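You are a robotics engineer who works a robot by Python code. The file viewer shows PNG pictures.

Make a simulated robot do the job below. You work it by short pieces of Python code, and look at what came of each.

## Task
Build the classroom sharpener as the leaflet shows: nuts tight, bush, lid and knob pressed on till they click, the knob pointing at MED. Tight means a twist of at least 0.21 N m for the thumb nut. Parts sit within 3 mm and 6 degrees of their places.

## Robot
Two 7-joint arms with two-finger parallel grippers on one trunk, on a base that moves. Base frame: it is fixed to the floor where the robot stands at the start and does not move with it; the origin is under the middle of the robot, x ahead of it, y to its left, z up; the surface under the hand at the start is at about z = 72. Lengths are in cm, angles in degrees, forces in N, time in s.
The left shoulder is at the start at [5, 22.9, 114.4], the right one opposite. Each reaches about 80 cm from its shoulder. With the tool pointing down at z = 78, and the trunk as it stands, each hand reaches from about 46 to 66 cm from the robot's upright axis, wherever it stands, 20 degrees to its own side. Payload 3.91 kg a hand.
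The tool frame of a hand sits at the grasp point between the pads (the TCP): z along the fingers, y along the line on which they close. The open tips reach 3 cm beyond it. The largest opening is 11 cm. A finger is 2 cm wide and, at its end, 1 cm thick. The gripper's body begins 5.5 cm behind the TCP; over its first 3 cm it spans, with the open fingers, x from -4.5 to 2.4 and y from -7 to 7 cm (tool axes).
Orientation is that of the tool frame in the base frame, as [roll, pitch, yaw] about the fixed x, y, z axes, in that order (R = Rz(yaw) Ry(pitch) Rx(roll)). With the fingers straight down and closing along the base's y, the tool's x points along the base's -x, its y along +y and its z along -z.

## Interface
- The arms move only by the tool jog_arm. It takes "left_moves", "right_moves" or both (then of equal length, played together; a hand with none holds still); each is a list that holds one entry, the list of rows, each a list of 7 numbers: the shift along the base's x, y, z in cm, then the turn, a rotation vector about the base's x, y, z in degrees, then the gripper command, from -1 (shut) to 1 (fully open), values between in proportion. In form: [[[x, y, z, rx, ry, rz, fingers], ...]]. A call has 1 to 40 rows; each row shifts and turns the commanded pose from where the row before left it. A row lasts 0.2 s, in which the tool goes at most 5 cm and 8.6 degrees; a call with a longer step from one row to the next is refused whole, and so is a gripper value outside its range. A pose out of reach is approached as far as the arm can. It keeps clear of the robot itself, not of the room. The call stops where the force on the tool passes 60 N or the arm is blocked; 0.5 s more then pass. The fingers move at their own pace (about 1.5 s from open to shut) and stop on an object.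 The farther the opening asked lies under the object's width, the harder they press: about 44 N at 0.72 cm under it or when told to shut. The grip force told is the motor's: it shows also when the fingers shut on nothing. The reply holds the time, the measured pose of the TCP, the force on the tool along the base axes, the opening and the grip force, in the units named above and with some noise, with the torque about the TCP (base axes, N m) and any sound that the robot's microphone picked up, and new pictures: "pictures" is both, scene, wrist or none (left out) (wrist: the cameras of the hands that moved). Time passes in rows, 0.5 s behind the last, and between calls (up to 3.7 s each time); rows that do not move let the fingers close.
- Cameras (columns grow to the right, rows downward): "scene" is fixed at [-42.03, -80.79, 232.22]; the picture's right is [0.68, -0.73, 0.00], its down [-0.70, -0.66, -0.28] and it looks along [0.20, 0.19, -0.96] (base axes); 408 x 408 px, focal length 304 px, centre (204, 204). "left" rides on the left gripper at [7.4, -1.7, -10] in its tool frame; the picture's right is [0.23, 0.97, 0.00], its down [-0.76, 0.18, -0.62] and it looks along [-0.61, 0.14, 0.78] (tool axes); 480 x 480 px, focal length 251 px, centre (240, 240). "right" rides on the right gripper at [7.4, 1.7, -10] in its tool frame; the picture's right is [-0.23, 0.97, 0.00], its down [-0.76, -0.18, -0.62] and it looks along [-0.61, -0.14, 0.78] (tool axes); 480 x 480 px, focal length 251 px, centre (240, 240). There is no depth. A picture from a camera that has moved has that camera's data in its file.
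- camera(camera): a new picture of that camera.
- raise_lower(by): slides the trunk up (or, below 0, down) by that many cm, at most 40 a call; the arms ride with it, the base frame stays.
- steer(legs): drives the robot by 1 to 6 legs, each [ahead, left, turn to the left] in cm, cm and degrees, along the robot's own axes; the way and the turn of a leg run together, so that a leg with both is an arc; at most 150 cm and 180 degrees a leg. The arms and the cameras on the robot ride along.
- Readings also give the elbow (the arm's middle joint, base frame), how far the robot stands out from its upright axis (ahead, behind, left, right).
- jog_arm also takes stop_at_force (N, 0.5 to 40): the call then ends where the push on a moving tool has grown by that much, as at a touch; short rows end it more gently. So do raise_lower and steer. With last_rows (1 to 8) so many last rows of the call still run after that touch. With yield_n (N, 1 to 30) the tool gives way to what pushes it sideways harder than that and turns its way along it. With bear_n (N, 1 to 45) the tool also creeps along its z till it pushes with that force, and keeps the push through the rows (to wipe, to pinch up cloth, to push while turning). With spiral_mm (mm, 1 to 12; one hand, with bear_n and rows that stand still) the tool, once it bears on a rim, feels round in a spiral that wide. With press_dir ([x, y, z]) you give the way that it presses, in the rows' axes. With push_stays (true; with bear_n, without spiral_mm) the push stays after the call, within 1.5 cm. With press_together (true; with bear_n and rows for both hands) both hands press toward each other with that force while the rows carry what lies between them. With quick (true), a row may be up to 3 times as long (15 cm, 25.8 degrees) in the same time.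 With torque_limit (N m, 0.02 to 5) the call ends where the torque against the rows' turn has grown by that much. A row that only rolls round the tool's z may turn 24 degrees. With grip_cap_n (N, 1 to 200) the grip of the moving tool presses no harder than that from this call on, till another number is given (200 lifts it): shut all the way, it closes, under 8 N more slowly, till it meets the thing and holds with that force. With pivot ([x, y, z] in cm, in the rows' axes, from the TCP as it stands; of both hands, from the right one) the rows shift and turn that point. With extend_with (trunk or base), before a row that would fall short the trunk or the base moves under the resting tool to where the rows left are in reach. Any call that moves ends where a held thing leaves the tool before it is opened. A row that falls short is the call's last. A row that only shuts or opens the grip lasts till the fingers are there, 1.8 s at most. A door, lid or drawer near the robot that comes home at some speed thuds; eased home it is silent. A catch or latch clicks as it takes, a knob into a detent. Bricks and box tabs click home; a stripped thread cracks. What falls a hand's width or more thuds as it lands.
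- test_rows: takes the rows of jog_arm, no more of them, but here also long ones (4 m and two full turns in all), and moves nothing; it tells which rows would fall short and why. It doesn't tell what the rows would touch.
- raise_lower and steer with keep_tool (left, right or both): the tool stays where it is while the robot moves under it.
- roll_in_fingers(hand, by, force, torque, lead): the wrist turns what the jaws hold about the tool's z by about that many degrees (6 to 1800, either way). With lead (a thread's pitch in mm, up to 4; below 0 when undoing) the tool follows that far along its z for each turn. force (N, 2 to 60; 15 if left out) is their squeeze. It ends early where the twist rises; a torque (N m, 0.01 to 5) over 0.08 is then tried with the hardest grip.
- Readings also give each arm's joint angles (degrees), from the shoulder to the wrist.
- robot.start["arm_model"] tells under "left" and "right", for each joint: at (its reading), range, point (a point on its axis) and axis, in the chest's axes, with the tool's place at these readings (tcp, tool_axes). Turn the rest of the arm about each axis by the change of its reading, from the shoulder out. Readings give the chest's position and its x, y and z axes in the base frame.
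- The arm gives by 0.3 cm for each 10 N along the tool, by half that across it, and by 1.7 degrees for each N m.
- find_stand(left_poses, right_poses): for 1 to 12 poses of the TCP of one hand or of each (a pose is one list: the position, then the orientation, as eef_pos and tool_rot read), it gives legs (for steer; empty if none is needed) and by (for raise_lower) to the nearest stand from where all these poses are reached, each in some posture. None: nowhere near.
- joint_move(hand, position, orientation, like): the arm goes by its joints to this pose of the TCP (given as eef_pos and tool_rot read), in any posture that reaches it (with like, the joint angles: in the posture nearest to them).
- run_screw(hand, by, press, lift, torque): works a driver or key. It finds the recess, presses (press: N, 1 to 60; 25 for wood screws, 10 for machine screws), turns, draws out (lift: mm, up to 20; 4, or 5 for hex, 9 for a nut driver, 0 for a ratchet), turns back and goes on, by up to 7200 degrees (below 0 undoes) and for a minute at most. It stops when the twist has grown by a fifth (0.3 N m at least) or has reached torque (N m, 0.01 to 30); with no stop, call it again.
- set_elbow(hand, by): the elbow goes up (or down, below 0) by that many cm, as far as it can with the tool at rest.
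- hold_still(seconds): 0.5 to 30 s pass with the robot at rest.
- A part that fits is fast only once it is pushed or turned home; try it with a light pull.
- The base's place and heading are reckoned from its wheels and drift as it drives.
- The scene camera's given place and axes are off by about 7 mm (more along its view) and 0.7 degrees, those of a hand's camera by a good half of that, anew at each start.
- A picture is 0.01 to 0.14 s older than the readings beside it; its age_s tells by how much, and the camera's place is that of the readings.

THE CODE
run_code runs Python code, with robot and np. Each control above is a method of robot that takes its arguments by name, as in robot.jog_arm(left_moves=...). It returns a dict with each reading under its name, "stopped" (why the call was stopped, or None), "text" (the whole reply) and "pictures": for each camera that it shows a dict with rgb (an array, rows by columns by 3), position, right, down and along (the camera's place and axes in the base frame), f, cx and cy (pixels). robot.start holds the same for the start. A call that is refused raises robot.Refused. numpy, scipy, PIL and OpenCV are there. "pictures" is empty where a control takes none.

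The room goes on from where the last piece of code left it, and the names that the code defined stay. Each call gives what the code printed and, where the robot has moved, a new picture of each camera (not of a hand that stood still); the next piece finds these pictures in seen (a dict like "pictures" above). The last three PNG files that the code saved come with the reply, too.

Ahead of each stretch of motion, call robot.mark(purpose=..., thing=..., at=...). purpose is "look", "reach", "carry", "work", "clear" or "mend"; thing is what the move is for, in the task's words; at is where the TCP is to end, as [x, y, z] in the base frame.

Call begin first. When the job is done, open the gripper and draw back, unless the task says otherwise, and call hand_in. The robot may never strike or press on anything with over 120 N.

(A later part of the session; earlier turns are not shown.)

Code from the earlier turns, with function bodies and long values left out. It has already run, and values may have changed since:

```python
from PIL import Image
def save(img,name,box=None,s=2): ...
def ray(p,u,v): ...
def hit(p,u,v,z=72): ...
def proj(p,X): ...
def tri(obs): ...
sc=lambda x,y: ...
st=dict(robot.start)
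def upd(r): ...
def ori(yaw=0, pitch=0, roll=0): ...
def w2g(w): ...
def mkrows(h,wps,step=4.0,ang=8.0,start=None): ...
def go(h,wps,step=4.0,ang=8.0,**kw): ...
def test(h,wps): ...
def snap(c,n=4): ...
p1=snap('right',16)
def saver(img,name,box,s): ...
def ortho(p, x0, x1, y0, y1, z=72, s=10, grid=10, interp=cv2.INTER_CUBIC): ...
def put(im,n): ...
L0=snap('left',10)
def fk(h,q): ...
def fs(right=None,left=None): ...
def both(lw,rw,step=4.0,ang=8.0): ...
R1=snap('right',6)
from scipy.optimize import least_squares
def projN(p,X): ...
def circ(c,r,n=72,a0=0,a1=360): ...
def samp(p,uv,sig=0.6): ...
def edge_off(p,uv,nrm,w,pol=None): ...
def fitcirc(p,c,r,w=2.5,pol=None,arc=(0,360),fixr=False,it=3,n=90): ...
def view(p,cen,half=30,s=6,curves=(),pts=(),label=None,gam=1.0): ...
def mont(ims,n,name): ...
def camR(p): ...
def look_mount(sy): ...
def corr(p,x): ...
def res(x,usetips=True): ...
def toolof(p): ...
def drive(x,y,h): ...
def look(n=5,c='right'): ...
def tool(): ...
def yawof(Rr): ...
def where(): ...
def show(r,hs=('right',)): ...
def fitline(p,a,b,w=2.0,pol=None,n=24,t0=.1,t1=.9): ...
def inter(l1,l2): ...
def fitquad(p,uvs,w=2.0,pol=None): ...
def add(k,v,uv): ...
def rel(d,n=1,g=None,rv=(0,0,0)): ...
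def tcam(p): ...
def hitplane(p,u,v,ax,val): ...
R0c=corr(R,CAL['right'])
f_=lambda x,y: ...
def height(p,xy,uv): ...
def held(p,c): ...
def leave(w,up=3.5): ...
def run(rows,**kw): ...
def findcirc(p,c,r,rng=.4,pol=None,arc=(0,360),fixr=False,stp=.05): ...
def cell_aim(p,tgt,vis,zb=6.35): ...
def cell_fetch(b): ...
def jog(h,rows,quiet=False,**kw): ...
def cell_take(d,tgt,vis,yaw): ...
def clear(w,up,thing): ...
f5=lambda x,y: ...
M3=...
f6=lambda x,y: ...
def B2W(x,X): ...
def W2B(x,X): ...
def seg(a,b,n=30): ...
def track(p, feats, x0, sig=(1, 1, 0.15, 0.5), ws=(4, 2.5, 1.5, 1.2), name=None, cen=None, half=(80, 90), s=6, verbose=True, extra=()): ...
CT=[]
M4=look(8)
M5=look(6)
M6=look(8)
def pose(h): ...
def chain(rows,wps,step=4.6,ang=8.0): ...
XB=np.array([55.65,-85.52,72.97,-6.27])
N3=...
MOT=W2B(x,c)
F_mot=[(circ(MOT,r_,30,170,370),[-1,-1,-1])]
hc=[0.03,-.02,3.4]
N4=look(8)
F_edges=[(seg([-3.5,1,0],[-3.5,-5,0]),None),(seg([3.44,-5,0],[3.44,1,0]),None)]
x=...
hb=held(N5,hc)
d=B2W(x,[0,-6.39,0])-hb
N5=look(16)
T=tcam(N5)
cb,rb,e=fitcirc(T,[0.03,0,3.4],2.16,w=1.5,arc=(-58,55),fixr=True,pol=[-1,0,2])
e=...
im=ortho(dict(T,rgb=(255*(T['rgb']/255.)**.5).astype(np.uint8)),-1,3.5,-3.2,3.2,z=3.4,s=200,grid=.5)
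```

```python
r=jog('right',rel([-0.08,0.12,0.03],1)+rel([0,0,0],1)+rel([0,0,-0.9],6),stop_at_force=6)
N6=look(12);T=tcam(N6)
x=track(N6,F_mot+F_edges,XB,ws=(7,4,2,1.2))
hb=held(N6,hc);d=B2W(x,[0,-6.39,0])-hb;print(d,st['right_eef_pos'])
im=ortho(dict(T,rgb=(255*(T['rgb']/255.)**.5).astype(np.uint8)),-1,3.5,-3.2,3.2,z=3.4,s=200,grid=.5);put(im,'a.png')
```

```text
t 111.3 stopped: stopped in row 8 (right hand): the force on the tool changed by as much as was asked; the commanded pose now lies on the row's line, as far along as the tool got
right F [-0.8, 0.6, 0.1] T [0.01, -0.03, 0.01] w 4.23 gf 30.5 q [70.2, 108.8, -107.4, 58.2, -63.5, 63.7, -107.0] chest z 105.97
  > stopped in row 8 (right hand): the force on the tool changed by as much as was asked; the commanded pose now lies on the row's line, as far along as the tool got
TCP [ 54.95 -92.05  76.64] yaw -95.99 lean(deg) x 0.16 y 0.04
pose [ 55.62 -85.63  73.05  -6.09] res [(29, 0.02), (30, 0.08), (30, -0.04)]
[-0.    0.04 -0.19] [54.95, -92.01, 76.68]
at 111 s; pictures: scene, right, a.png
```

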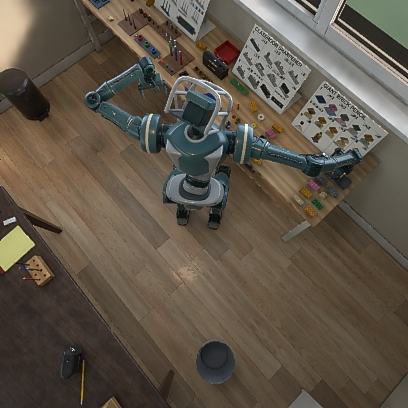

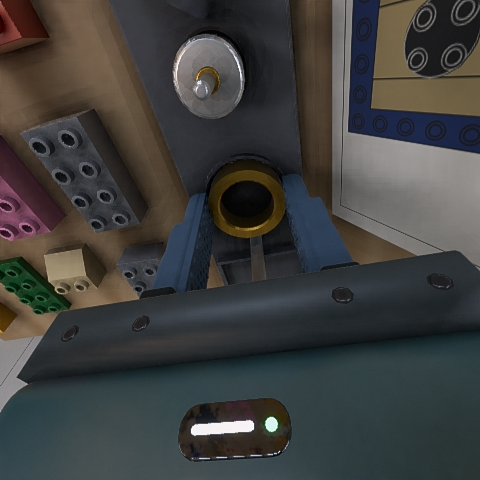

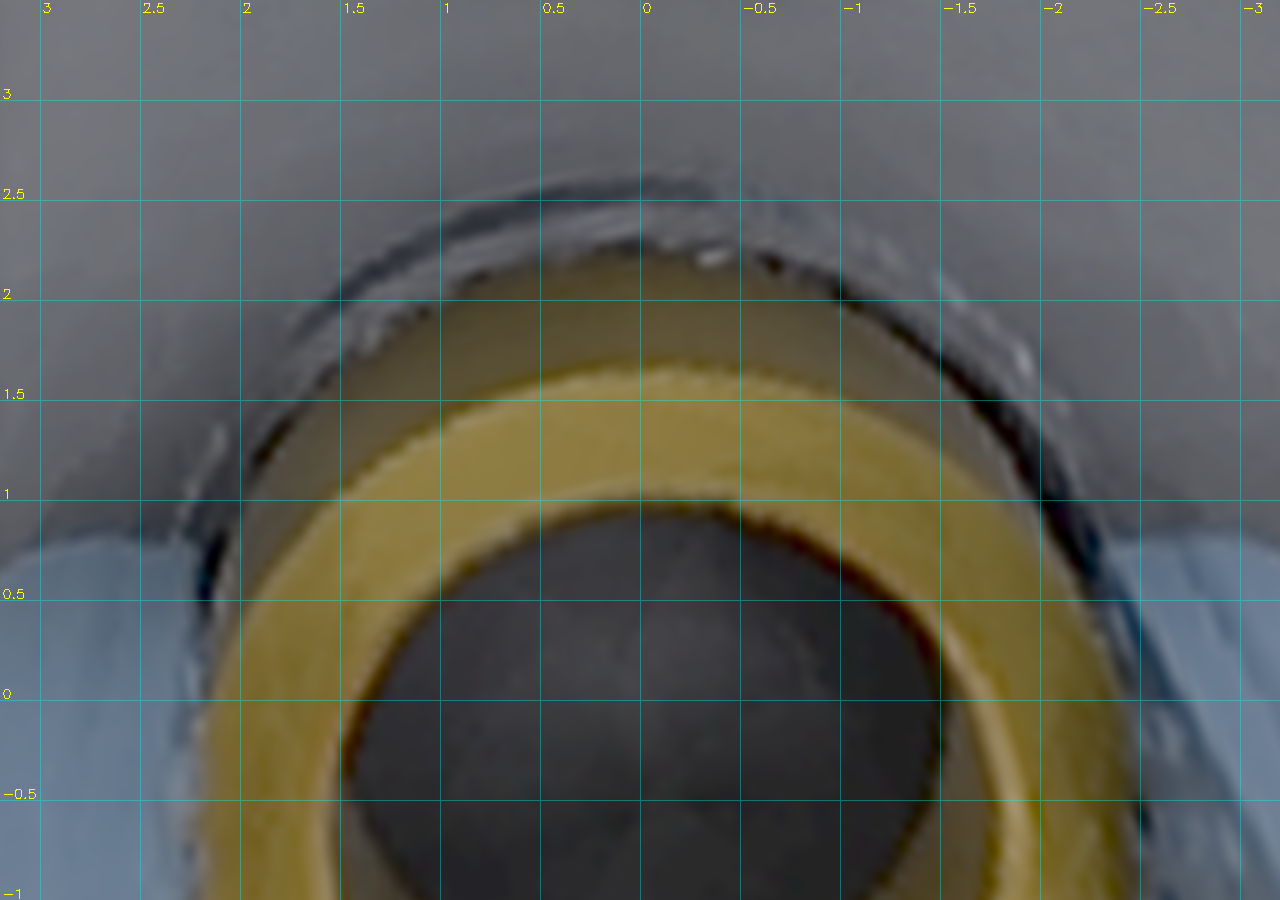

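```python
def edges_of(p,W,pol,w):
    uv=projN(p,W);tg=np.gradient(W,axis=0);n3=np.cross(tg,[0,0,1.])
    t2=np.gradient(uv,axis=0);nr=np.stack([t2[:,1],-t2[:,0]],1);nr/=np.linalg.norm(nr,axis=1)[:,None]
    sg=np.sign(((projN(p,W+.05*n3/(1e-9+np.linalg.norm(n3,axis=1)[:,None]))-uv)*nr).sum(1));sg[sg==0]=1;nr*=sg[:,None]
    off,g,ok=edge_off(p,uv,nr,w,pol);ok&=g>max(2.0,.25*np.percentile(g,75))
    return ok,uv+nr*off[:,None],nr
pics=dict(M3=M3,M4=M4,M5=M5,M6=M6,N3=N3,N4=N4,N5=N5,N6=N6)
use=dict(M3='c0 c1 c2 c3 s1 eL eR',M4='c0 c1 c2 c3 s1 eL eR',M5='c0 c1 c2 c3 s1 eR',M6='c0 c1 c2 c3 s1 eL eR mot',N3='s1 mot eL eR',N4='mot eL eR',N5='mot eL eR',N6='mot eL eR')
rngs=dict(M3=(7.5,-3),M4=(7.5,-.5),M5=(7,1),M6=(7.5,-3),N3=(3,-7),N4=(1,-5),N5=(0,-5),N6=(0,-5))
def feat(m,k,v):
    if k[0]=='c': i=int(k[1]); return circ([m[2*i],m[2*i+1],m[8]],m[9],24,175,365),[-1,-1,-1]
    if k=='s1': return circ([m[10],m[11],m[12]],m[13],16,*((0,360) if v=='N3' else (175,365))),(None if v in('M5','M4','M6') else [-1,-1,-1])
    if k=='mot': return circ([m[14],m[15],m[16]],m[17],30,175,365),[-1,-1,-1]
    a,b=rngs[v]
    if k=='eL': return seg([-m[18],a,-.05],[-m[18],b,-.05]),None
    if k=='eR': return seg([m[19],b,-.05],[m[19],a,-.05]),None
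m0=np.r_[np.array(CT)[:,:2].ravel(),5.0,.7,0,2.2,8.35,.29,MOT[:2],3.7,1.19,3.5,3.44]
XP={}
for v,p in pics.items():
    XP[v]=track(p,[feat(m0,k,v) for k in use[v].split()],XB+[0,0,.05,0],ws=(6,3,1.5),verbose=False)
m=m0.copy()
for it in range(3):
    D=[(v,k,*edges_of(p,B2W(XP[v],feat(m,k,v)[0]),feat(m,k,v)[1],1.5)) for v,p in pics.items() for k in use[v].split()]
    def f(z,parts=False):
        mm=z[:20];xs=dict(zip(pics,z[20:].reshape(-1,4)))
        o=[((projN(pics[v],B2W(xs[v],feat(mm,k,v)[0]))-E)*N).sum(1)[ok] for v,k,ok,E,N in D]
        if parts: return o
        Xs=np.array(list(xs.values()))
        pri=[(mm[14])/.03,(mm[15]+.02)/.02,(mm[18]-mm[19])/.05,(mm[10])/.02,(xs['N6'][2]-held(N6,hc)[2])/.02,(xs['M5'][2]-held(M5,[0,0,4.85])[2])/.03]
        return np.r_[np.concatenate(o),np.array(pri)*.3,((Xs-Xs.mean(0))/[.1,.1,.1,.08]).ravel()*.3]
    sol=least_squares(f,np.r_[m,np.concatenate([XP[v] for v in pics])],loss='cauchy',f_scale=.4)
    m=sol.x[:20];XP=dict(zip(pics,sol.x[20:].reshape(-1,4)))
print('cells',m[:10],'\nstud',m[10:14],'motor',m[14:18],'edges',m[18:])
for v in pics: print(v,XP[v])
print([(d[0],d[1],round(float(np.median(np.abs(o))),2)) for d,o in zip(D,f(sol.x,True)) if len(o) and np.median(np.abs(o))>.2])
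mont([view(pics[v],B2W(XP[v],m[10:13]),14,12,[B2W(XP[v],feat(m,'s1',v)[0])],label=v) for v in ('M3','M4','M5','M6','N3')],5,'a.png')
```

```text
cells [-1.44  5.74  1.47  5.74 -1.45  3.92  1.46  3.88  4.92  0.7 ] 
stud [-0.01  2.16  7.96  0.34] motor [ 0.04 -0.02  3.59  1.18] edges [3.44 3.43]
M3 [ 55.65 -85.45  73.26  -6.22]
M4 [ 55.63 -85.62  73.23  -6.1 ]
M5 [ 55.58 -85.59  73.33  -6.27]
M6 [ 55.67 -85.49  73.22  -6.22]
N3 [ 55.79 -85.6   73.46  -6.17]
N4 [ 55.63 -85.54  73.13  -6.32]
N5 [ 55.58 -85.61  73.33  -6.24]
N6 [ 55.61 -85.63  73.24  -6.12]
[('M3', 'c0', 0.24), ('M3', 'c3', 0.25), ('M3', 's1', 0.44), ('M3', 'eL', 0.25), ('M4', 'c2', 0.22), ('M4', 's1', 0.25), ('M4', 'eL', 0.33), ('M5', 'c2', 0.33), ('M5', 's1', 0.2), ('M6', 'c0', 0.25), ('M6', 'c2', 0.25), ('M6', 's1', 0.22), ('M6', 'eL', 0.24), ('M6', 'eR', 0.25), ('N3', 'eR', 0.24)]
at 111 s; pictures: a.png
```

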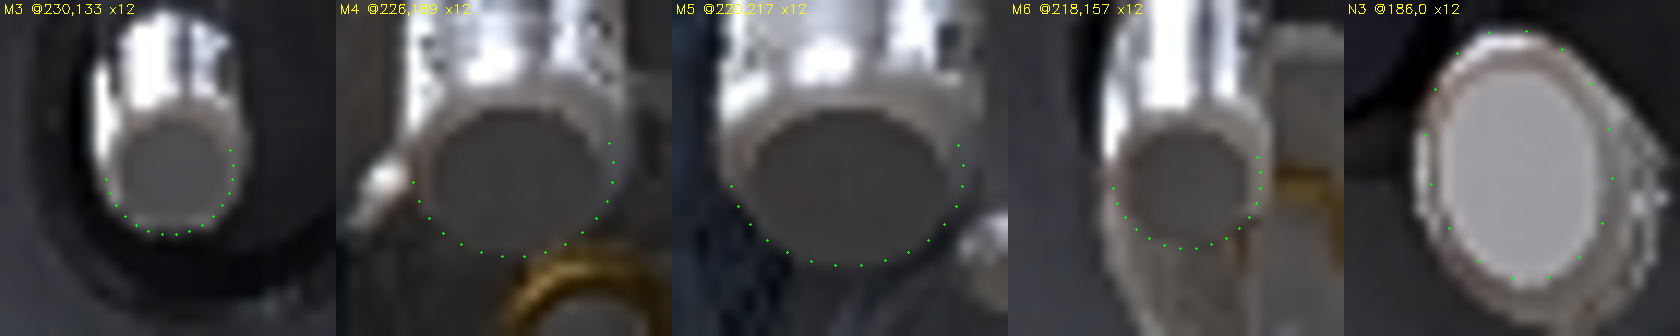

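```python
def inbase(p,x):
    c,s=np.cos(np.radians(x[3])),np.sin(np.radians(x[3]));Rm=np.array([[c,s,0],[-s,c,0],[0,0,1]])
    return dict(p,position=W2B(x,p['position']),right=Rm@p['right'],down=Rm@p['down'],along=Rm@p['along'])
o=[(inbase(pics[v],XP[v]),a/12+x0,b/12+y0) for v,a,b,x0,y0 in [('M3',176,177,230,133),('M4',177,178,226,189),('M5',178,183,220,217),('M6',178,187,218,157),('N3',176,176,186,0)]]
S1,e=tri(o);print(S1,e)
MOD=m.copy(); XB=np.array([55.63,-85.57,73.27,-6.2])
F_cells=[(circ([m[2*i],m[2*i+1],m[8]],m[9],24,175,365),[-1,-1,-1]) for i in range(4)]
F_mot=[(circ(m[14:17],m[17],30,175,365),[-1,-1,-1])]
def F_edge(a,b): return [(seg([-m[18],a,-.05],[-m[18],b,-.05]),None),(seg([m[19],b,-.05],[m[19],a,-.05]),None)]
b=[38.0,-26.5]
robot.mark(purpose='clear',thing='brass ring',at=[54.95,-92,85.6])
r=jog('right',rel([0,0,0],1,g=w2g(5.2))+rel([0,0,2],1,g=w2g(5.2))+rel([0,0,7],2,g=w2g(5.2)))
N7=look(8)
x=track(N7,F_mot+F_edge(3,-7),XB,ws=(7,4,2,1.2),name='a.png',cen=(245,140),half=(90,135),s=5,extra=[circ(S1,.28,16),circ([0,-9.62,S1[2]],.28,16),circ([0,-6.35,1.3],2.17,40),circ([0,-6.35,1.3],1.55,40)]);XP['N7']=x
test('right',[([52,-72,86],None),([41,-38,87],None),([b[0],b[1],83.5],None)])
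```

```text
[-0.01  2.11  7.93] [array([-0.4,  0.1]), array([0.2, 0.1]), array([-0.1, -0.1]), array([ 0.2, -0. ]), array([ 0.3, -0.2])]
t 112.8 stopped: None
right F [0.8, -0.5, -0.2] T [-0.01, -0.02, -0.02] w 5.25 gf 0.1 q [63.3, 114.8, -87.4, 61.4, -69.6, 76.5, -104.6] chest z 105.98
TCP [ 55.14 -92.21  85.62] yaw -96.08 lean(deg) x 0.00 y 0.06
pose [ 55.62 -85.53  73.32  -6.26] res [(30, 0.06), (30, -0.03), (27, -0.05)]
every row is in reach
at 113 s; pictures: scene, right, a.png
```

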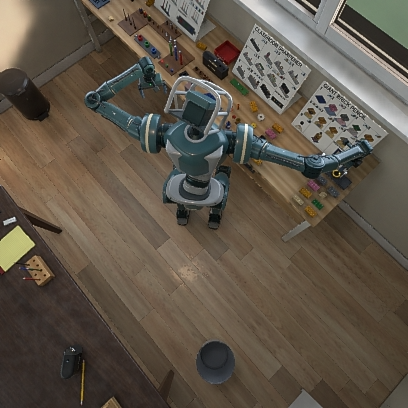

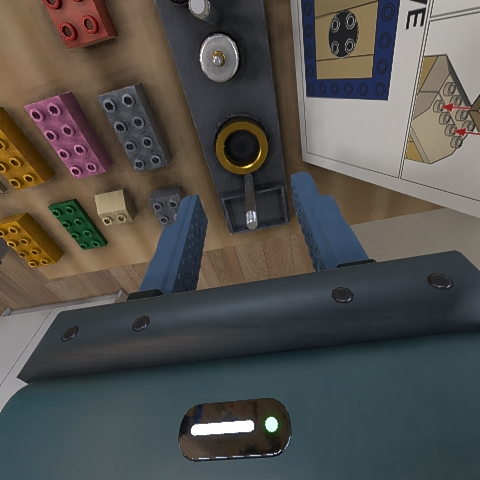

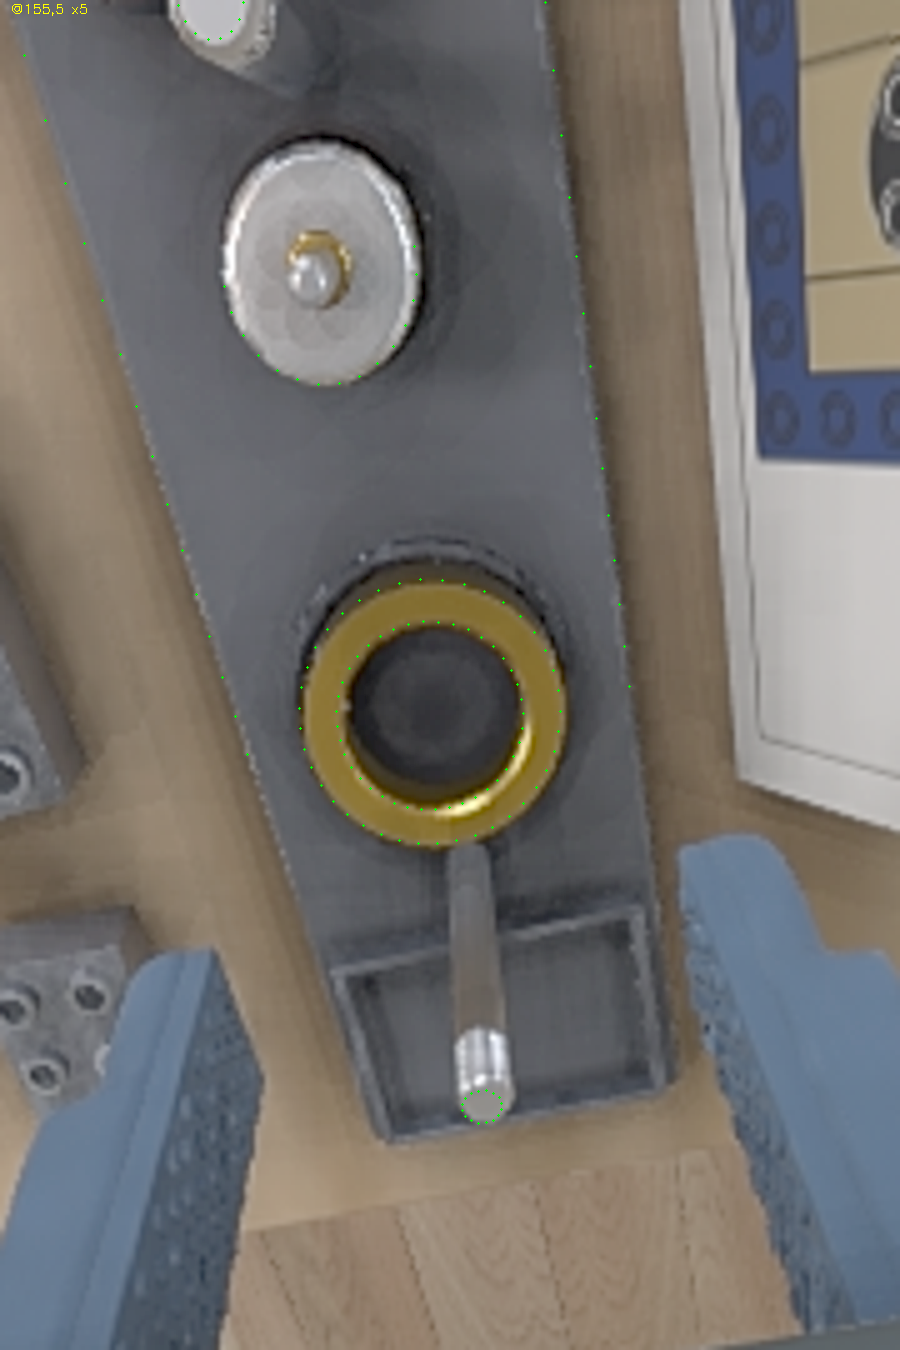

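```python
c,r_,e=fitcirc(N7,B2W(x,[0,-6.35,1.3]),2.17,w=2,pol=[-1,-1,2],arc=(170,370));RING=W2B(x,c);print(RING,r_,e)
F_ring=[(circ(RING,r_,36,175,365),[-1,-1,2])]
c,r_,e=fitcirc(N7,B2W(x,[0,-6.35,1.3]),1.5,w=2,pol=[1,1,0],arc=(10,170));print(W2B(x,c),r_,e)
robot.mark(purpose='reach',thing='cutter',at=[b[0],b[1],79.4])
r=run(chain([],[([52.5,-74,86.5],None,w2g(3.6)),([41,-38,86.5],None),([38.6,-29.5,85],None,None,3.2),([b[0],b[1],83.2],None,None,1.8)]))
C1=look(8); put(view(C1,(245,170),(150,90),5),'a.png')
```

```text
[ 0.06 -6.4   1.3 ] 2.1751488323912245 0.06602836321102808
[ 0.08 -6.34  1.3 ] 1.504080337773362 0.08588745883223459
t 117.1 stopped: None
right F [-1.1, 0.5, -0.1] T [-0.01, 0.01, 0.01] w 3.65 gf 0.1 q [67.8, 41.9, -74.3, 128.0, -102.6, 100.5, 33.5] chest z 106.03
TCP [ 37.62 -26.3   83.06] yaw -96.12 lean(deg) x 0.07 y -0.12
at 117 s; pictures: scene, right, a.png
```

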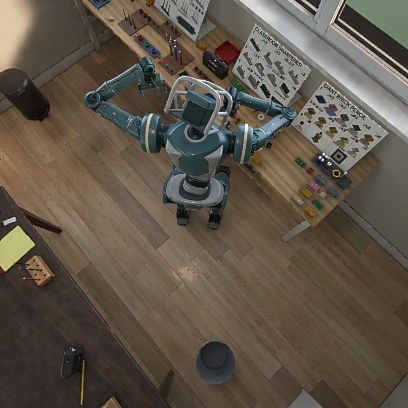

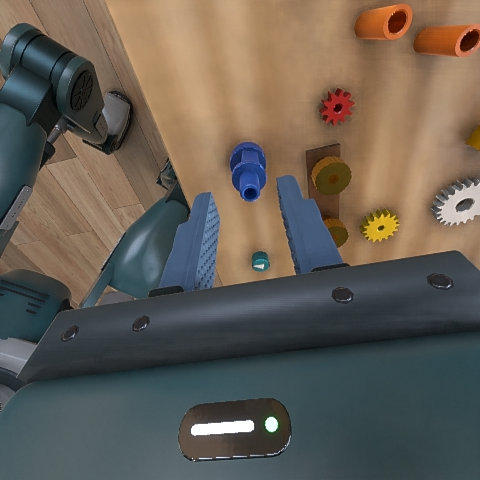

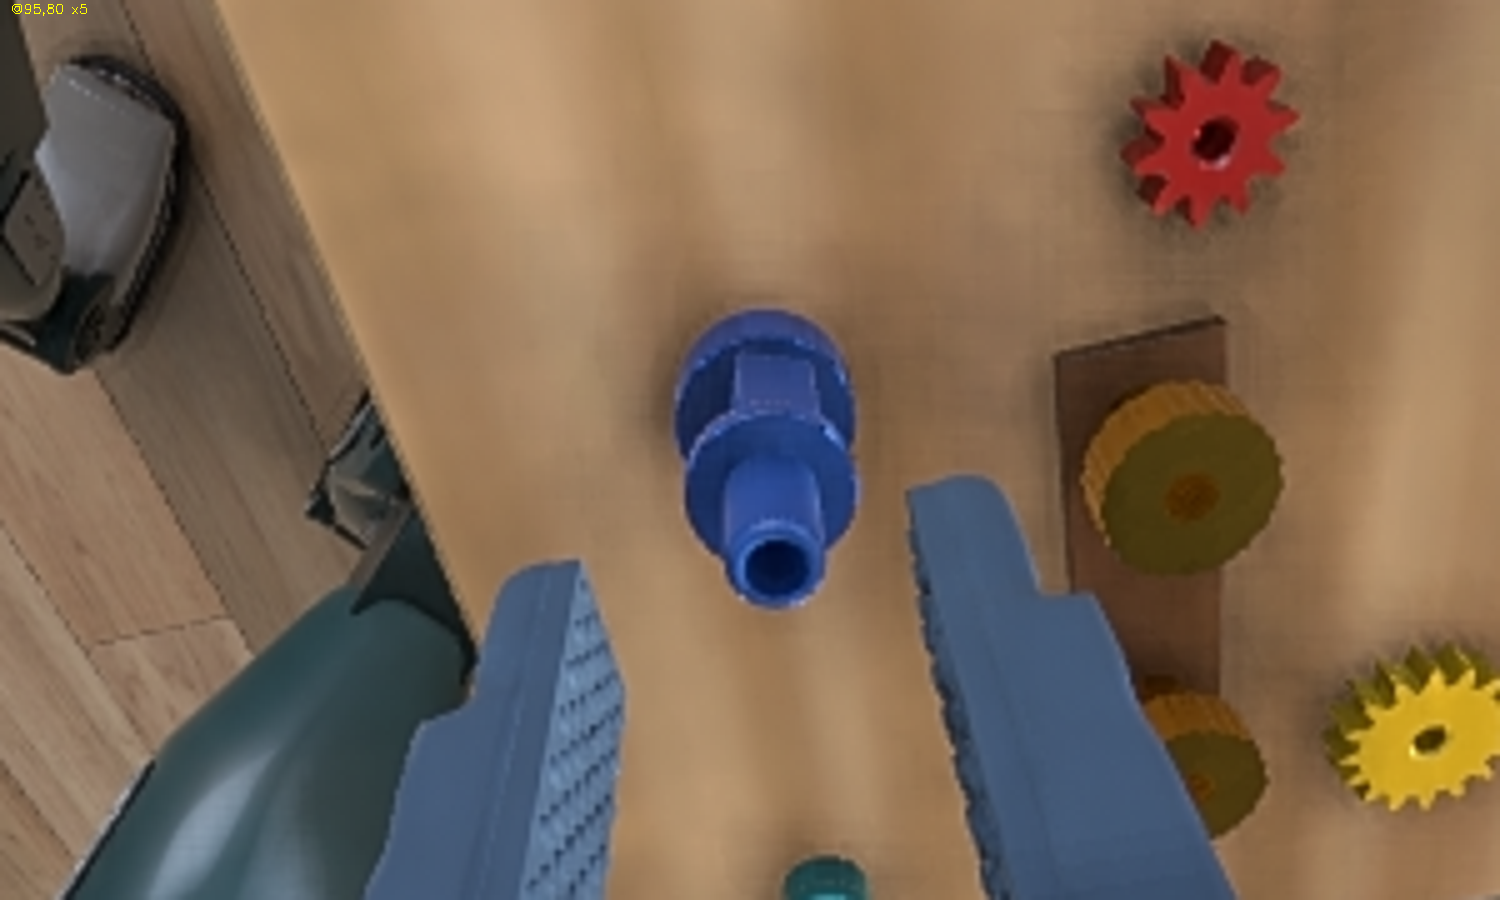

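```python
f5=lambda x,y:(95+x/5,80+y/5)
cf,rf,e=fitcirc(C1,hit(C1,*f5(765,400),72.0),1.45,w=2,arc=(10,160),pol=[1,1,-1]);print('foot',cf,rf,e)
for z in (77.9,78.15,78.4):
    c,r_,e=fitcirc(C1,hit(C1,*f5(775,565),z),.6,w=1.5,arc=(170,370),pol=[1,1,-1]);print('top',c,r_,e)
print(height(C1,cf,f5(775,566)),height(C1,cf,f5(771,490)),height(C1,cf,f5(766,418)))
ims=[view(C1,(248,172),(25,35),7,[circ(cf,rf,40),circ(c,r_,20)]),view(R0c,(314,138),18,12),view(L0,(78,37),30,8),view(R1,(250,268),18,12)]
q=np.array(Image.fromarray(p1['rgb']).crop((370,78,405,115)).resize((35*12,37*12),Image.BICUBIC).rotate(180));ims.append(q)
q=np.array(Image.fromarray(p1['rgb']).crop((282,86,317,123)).resize((35*12,37*12),Image.BICUBIC).rotate(180));ims.append(q)
mont(ims,3,'a.png');print(toolof(C1)[0],st['right_eef_pos'])
```

```text
foot [ 37.7  -26.97  72.  ] 1.4327881658845358 0.07139096139980274
top [ 37.67 -27.04  77.9 ] 0.6822043049091374 0.07547176817762878
top [ 37.7  -26.92  78.15] 0.6701537613752127 0.07240470481809282
top [ 37.74 -26.79  78.4 ] 0.6592991901929797 0.07237936652554437
[ 37.68 -26.97  78.14] [ 37.7  -26.97  75.79] [ 37.71 -26.97  73.03]
[ 37.62 -26.3   83.06] [37.65, -26.29, 83.14]
at 117 s; pictures: a.png
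```

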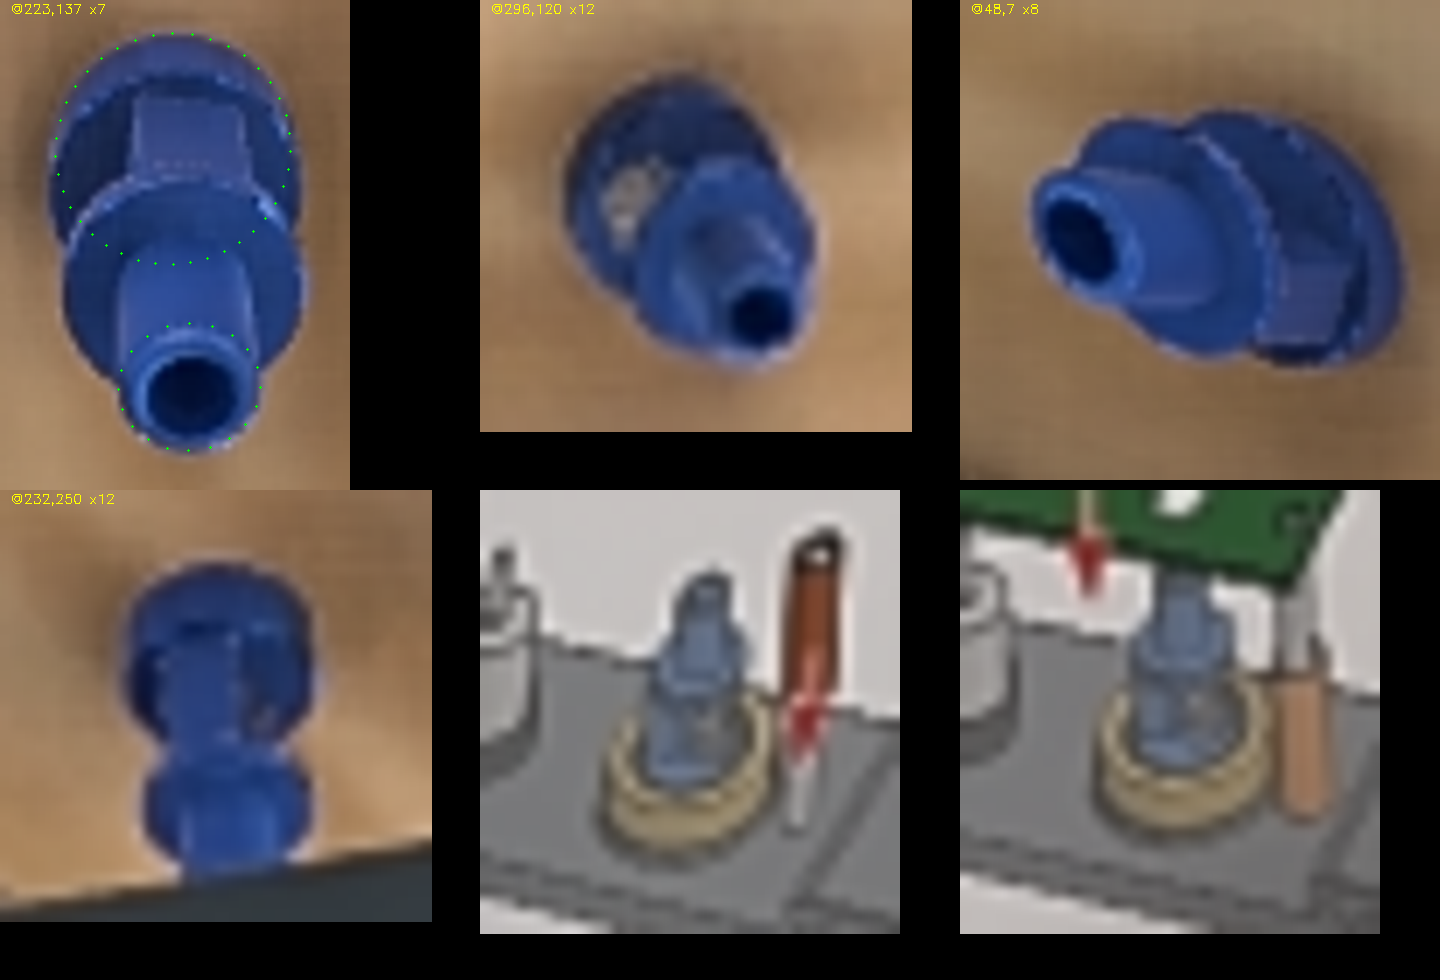

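```python
a_=hit(C1,223+135/7,137+97/7,73.0);b_=hit(C1,223+243/7,137+100/7,73.0);ang=np.degrees(np.arctan2(*(b_-a_)[1::-1]));print(a_,b_,ang)
d=np.array([37.69,-26.96])-toolof(C1)[0][:2]
r=jog('right',rel([d[0],d[1],-1.6],2)+rel([0,0,-2.25],2)+rel([0,0,0],1,g=w2g(0.5)))
C2=look(6); put(view(C2,(245,190),(50,55),7,gam=.7),'b.png')
yaw=float(np.clip(-96.1+(-6.2-ang),-115,-78));print(yaw)
if 1.0<st['right_gripper_width']<1.45:
    t=B2W(XB,[0.05,-6.38,0])
    robot.mark(purpose='carry',thing='cutter',at=[t[0],t[1],80.5])
    p0=pose('right')[0]
    r=run(chain(rel([0,0,4],1),[(p0+[1.5,-2,8],None),([45,-42,90],None),([54,-76,90.2],ori(yaw)),([t[0],t[1]+3,90],None),([t[0],t[1],89],None,None,2.5),([t[0],t[1],85.5],None,None,1.8)]))
    C3=look(8)
    x=track(C3,F_mot+F_edge(3,-7),XB,ws=(7,4,2,1.2),name='a.png',cen=(245,140),half=(90,135),s=5,extra=[circ(S1,.28,16),circ(RING,2.17,40),circ(RING,1.5,40)])
```

```text
[ 37.58 -25.83  73.  ] [ 38.74 -26.27  73.  ] -20.765536543382638
t 119.0 stopped: None
right F [0.0, -1.0, 0.2] T [-0.02, 0.02, 0.01] w 1.24 gf 34.1 q [63.4, 43.7, -77.4, 127.6, -108.8, 96.6, 31.6] chest z 106.03
TCP [ 37.76 -26.96  79.4 ] yaw -96.20 lean(deg) x 0.05 y -0.03
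-81.53446345661736
t 123.9 stopped: None
right F [-0.1, 0.3, 0.5] T [0.02, 0.03, 0.0] w 1.24 gf 34.3 q [75.6, 114.6, -91.1, 62.1, -78.1, 80.3, -117.4] chest z 106.05
TCP [ 55.2  -92.1   85.26] yaw -81.48 lean(deg) x -0.05 y 0.04
pose [ 55.66 -85.68  73.5   -6.45] res [(30, 0.14), (27, -0.14), (28, 0.09)]
at 124 s; pictures: scene, right, b.png, a.png
```

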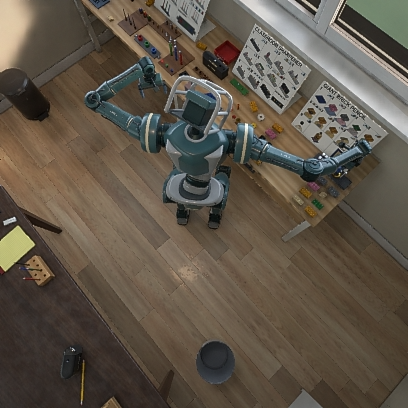

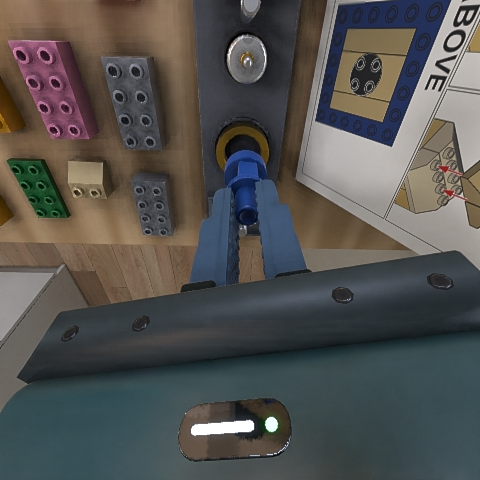

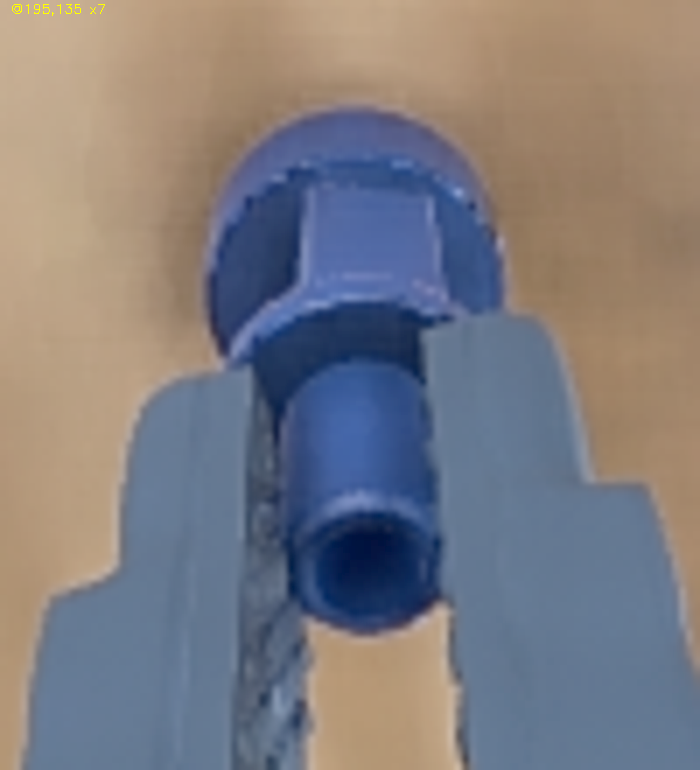

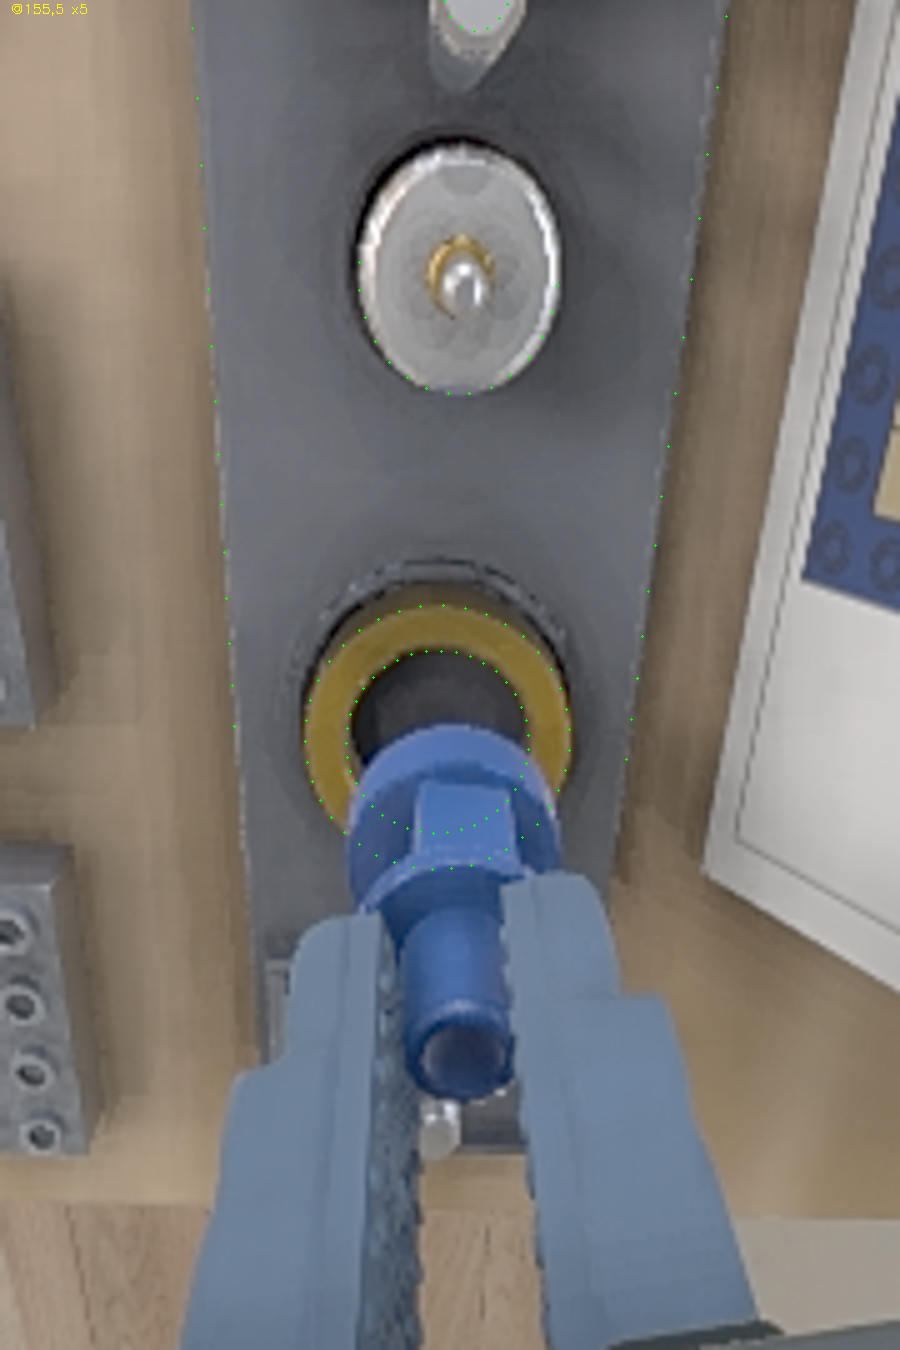

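```python
T=tcam(C2)
cb,rb,e=fitcirc(T,[0,0,7.35],1.45,w=2.5,arc=(-70,70),pol=[1,1,-1]);print('foot',cb,rb,e)
cb,rb,e=fitcirc(T,[0,0,7.35],1.46,w=2.5,arc=(-70,70),pol=[1,1,-1],fixr=True);print('foot',cb,rb,e)
print('top',fitcirc(T,[0,0,1.22],.42,w=2,pol=[0,.5,1]))
T3=tcam(C3);print(fitcirc(T3,[0,0,7.35],1.46,w=2.5,arc=(-40,40),pol=[0,0,-1],fixr=True))
hc=cb.copy()
F_ringin=[(circ([RING[0]+.01,RING[1]+.03,1.3],1.5,30,20,160),[1,1,0]),(circ(RING,2.175,40,0,180)[[*range(0,9)]],[-1,-1,2]),(circ(RING,2.175,40,0,180)[[*range(31,40)]],[-1,-1,2])]
x=track(C3,F_mot+F_edge(3,-7),x,ws=(2,1.2))
c,r_,e=fitcirc(C3,B2W(x,RING),1.5,w=2,pol=[1,1,0],arc=(0,180),fixr=True);print(W2B(x,c),e)
d=c-held(C3,hc);print(d)
if np.linalg.norm(d[:2])<.5:
    r=jog('right',rel([d[0],d[1],d[2]+1.4],2)+rel([0,0,-.8],2))
    C4=look(10)
    x=track(C4,F_mot+F_edge(2,-6),XB,ws=(7,4,2,1.2),name='a.png',cen=(245,150),half=(80,100),s=7,extra=[circ(RING,2.17,40),circ(RING,1.5,40)])
    c,r_,e=fitcirc(C4,B2W(x,RING),1.5,w=1.5,pol=[1,1,0],arc=(30,150),fixr=True);print(W2B(x,c),e)
    print(c-held(C4,hc),B2W(x,RING)-held(C4,hc))
```

```text
foot [-0.07 -0.01  7.35] 1.465168503326384 0.11613171596981858
foot [-0.06 -0.01  7.35] 1.46 0.12423848369203054
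top (array([0.03, 0.02, 1.22]), np.float64(0.47911195690389424), 0.15831827132289988)
(array([-0.03, -0.02,  7.35]), 1.46, 0.12358354743872635)
pose [ 55.66 -85.68  73.5   -6.49] res [(30, 0.14), (27, -0.17), (28, 0.1)]
[ 0.09 -6.34  1.3 ] 0.19078133556876242
[-0.16  0.17 -3.11]
t 125.1 stopped: None
right F [0.3, -0.9, -0.9] T [0.01, 0.0, 0.0] w 1.24 gf 33.7 q [76.1, 114.3, -95.0, 62.5, -76.7, 77.1, -117.3] chest z 105.62
TCP [ 54.95 -91.7   82.89] yaw -81.41 lean(deg) x 0.11 y 0.00
pose [ 55.61 -85.43  73.39  -6.45] res [(30, 0.09), (29, -0.09), (30, 0.01)]
[ 0.08 -6.37  1.3 ] 0.18483473945354525
[ 0.   -0.   -0.85] [-0.01 -0.04 -0.85]
at 125 s; pictures: scene, right, a.png
```

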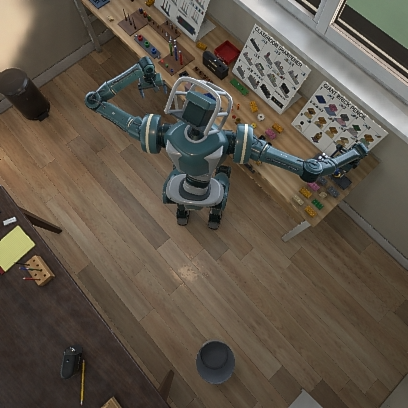

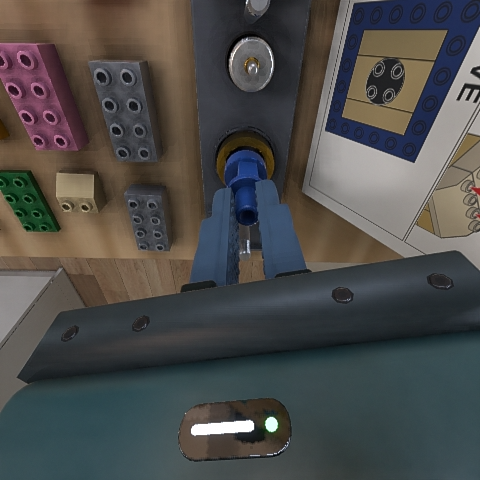

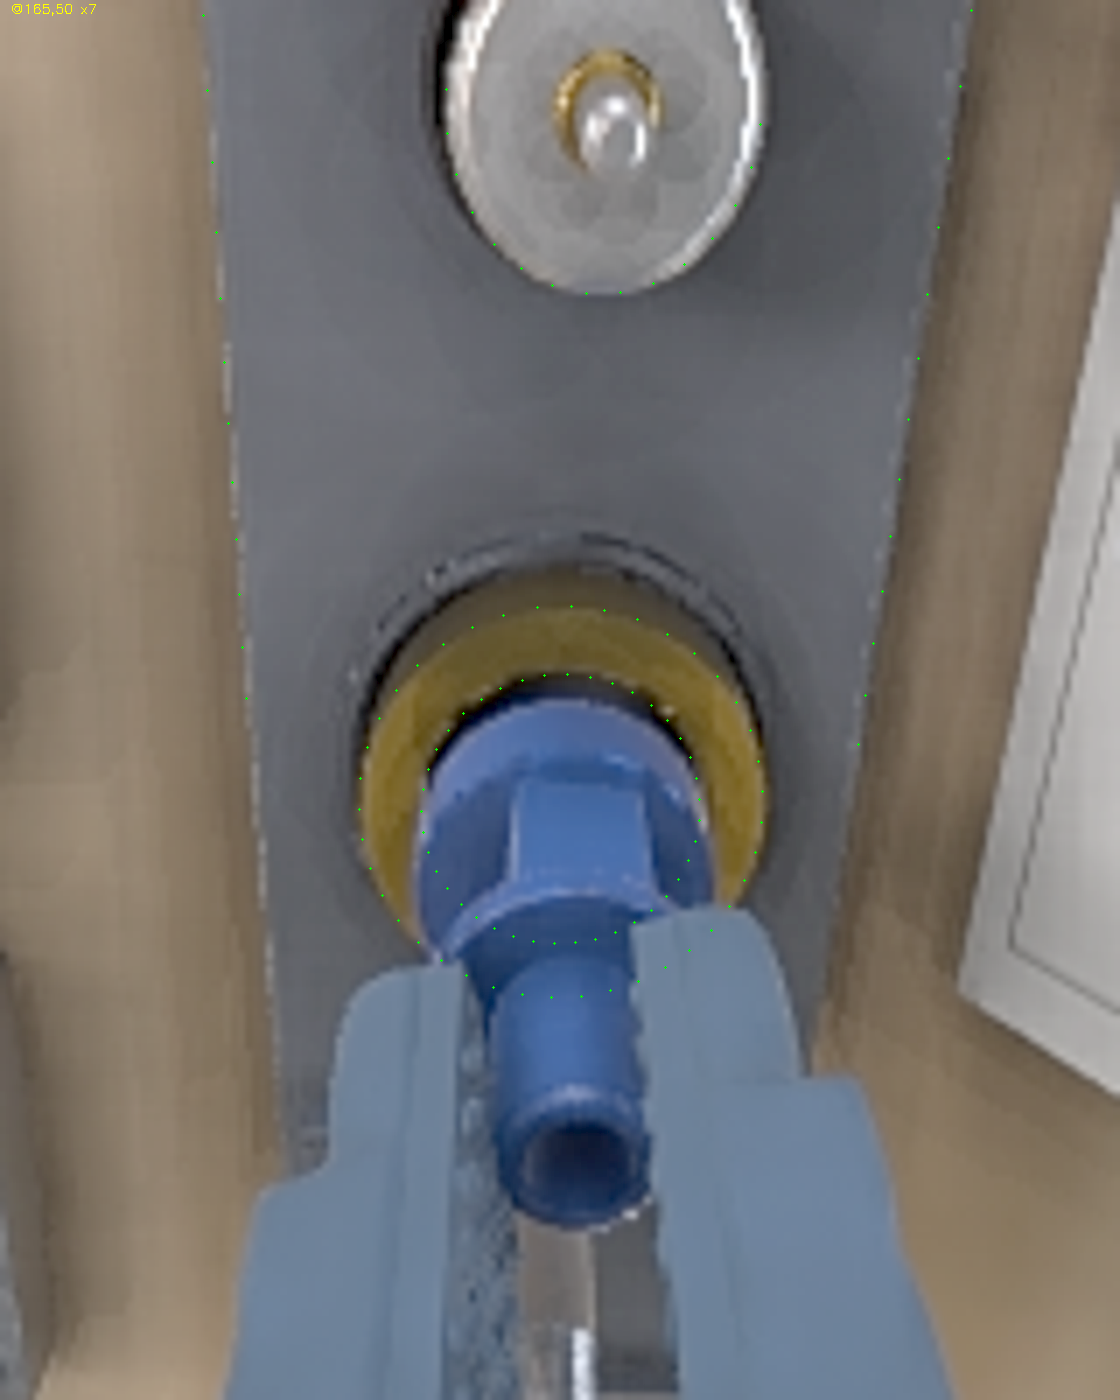

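```python
robot.mark(purpose='work',thing='cutter',at=[54.95,-91.9,80.6])
r=jog('right',rel([0,-0.03,-2.75],12),stop_at_force=5)
C5=look(8)
x=track(C5,F_mot+F_edge(2,-6),XB,ws=(7,4,2,1.2),name='a.png',cen=(245,160),half=(80,90),s=7)
print(B2W(x,[RING[0],RING[1],0])-held(C5,hc),st['right_eef_pos'])
```

```text
t 128.0 stopped: stopped in row 12 (right hand): the force on the tool changed by as much as was asked; the commanded pose now lies on the row's line, as far along as the tool got
right F [-0.2, -0.4, 0.6] T [0.05, 0.0, 0.03] w 1.24 gf 34.5 q [76.8, 113.2, -99.7, 62.0, -74.8, 73.4, -117.6] chest z 105.62
  > stopped in row 12 (right hand): the force on the tool changed by as much as was asked; the commanded pose now lies on the row's line, as far along as the tool got
TCP [ 55.1  -91.66  80.58] yaw -81.43 lean(deg) x 0.04 y -0.01
pose [ 55.72 -85.56  73.27  -6.36] res [(28, 0.21), (30, -0.06), (30, 0.07)]
[-0.03 -0.2   0.04] [54.99, -91.64, 80.71]
at 128 s; pictures: scene, right, a.png
```

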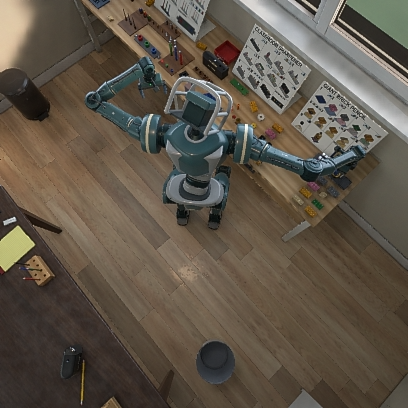

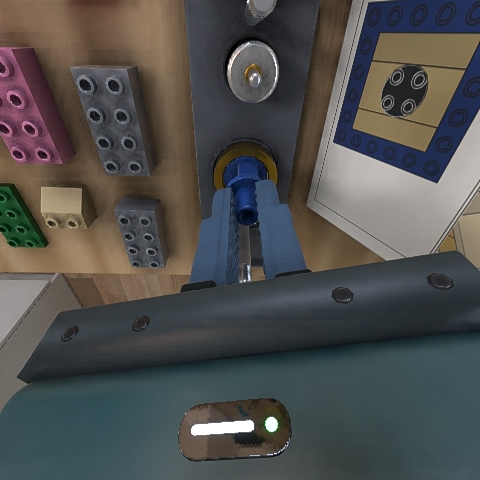

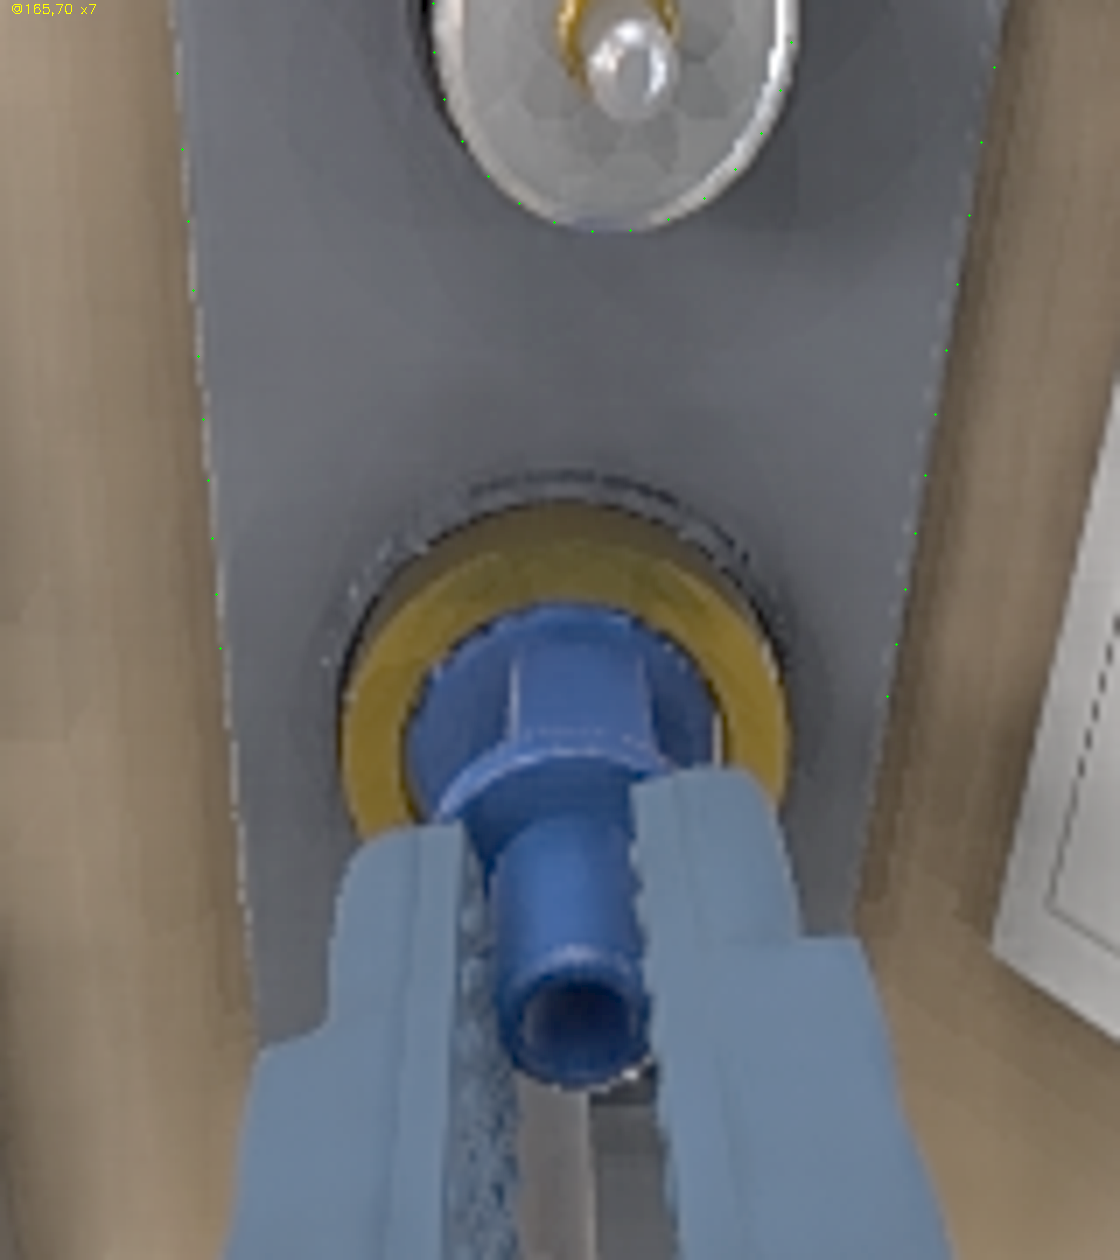

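```python
for v in ('N3','M6'):
    p=pics[v];xx=XP[v]
    c,r_,e=fitcirc(p,B2W(xx,[0,-6.33,.3]),2.22,w=1.5,pol=[1,1,1],arc=(0,360) if v=='M6' else (-40,220));print(v,'seat inner',W2B(xx,c),r_,e)
C5=look(16); x=track(C5,F_mot+F_edge(2,-6),x,ws=(2,1.2))
c,r_,e=fitcirc(C5,B2W(x,[0,-6.3,1.3]),2.175,w=2,pol=[-1,-1,2],arc=(-20,40),fixr=True);print('ring',W2B(x,c),r_,e)
c,r_,e=fitcirc(C5,B2W(x,[0,-6.3,1.3]),1.5,w=2,pol=[1,1,-2],arc=(10,170),fixr=True);print('ring in',W2B(x,c),r_,e)
print('foot',W2B(x,held(C5,hc)),'top',W2B(x,held(C5,[.03,0,1.22])))
put(ortho(dict(inbase(C5,x),rgb=(255*(C5['rgb']/255.)**.5).astype(np.uint8)),-3,3,-9,-3,z=1.3,s=150,grid=.5),'a.png')
put(ortho(dict(inbase(M6,XP['M6']),rgb=(255*(M6['rgb']/255.)**.5).astype(np.uint8)),-3,3,-9.5,-3.5,z=.3,s=150,grid=.5),'b.png')
```

```text
N3 seat inner [-0.02 -6.27  0.3 ] 2.238886431534319 0.2033970319539511
M6 seat inner [-0.01 -6.21  0.3 ] 2.192640398617837 0.17468683563875603
pose [ 55.72 -85.56  73.27  -6.37] res [(28, 0.21), (30, -0.06), (30, 0.06)]
ring [ 0.06 -6.25  1.3 ] 2.175 0.0775677007110709
ring in [ 0.07 -6.15  1.3 ] 1.5 0.16360781461784196
foot [ 0.08 -6.2  -0.04] top [ 0.06 -6.1   6.09]
at 128 s; pictures: a.png, b.png
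```

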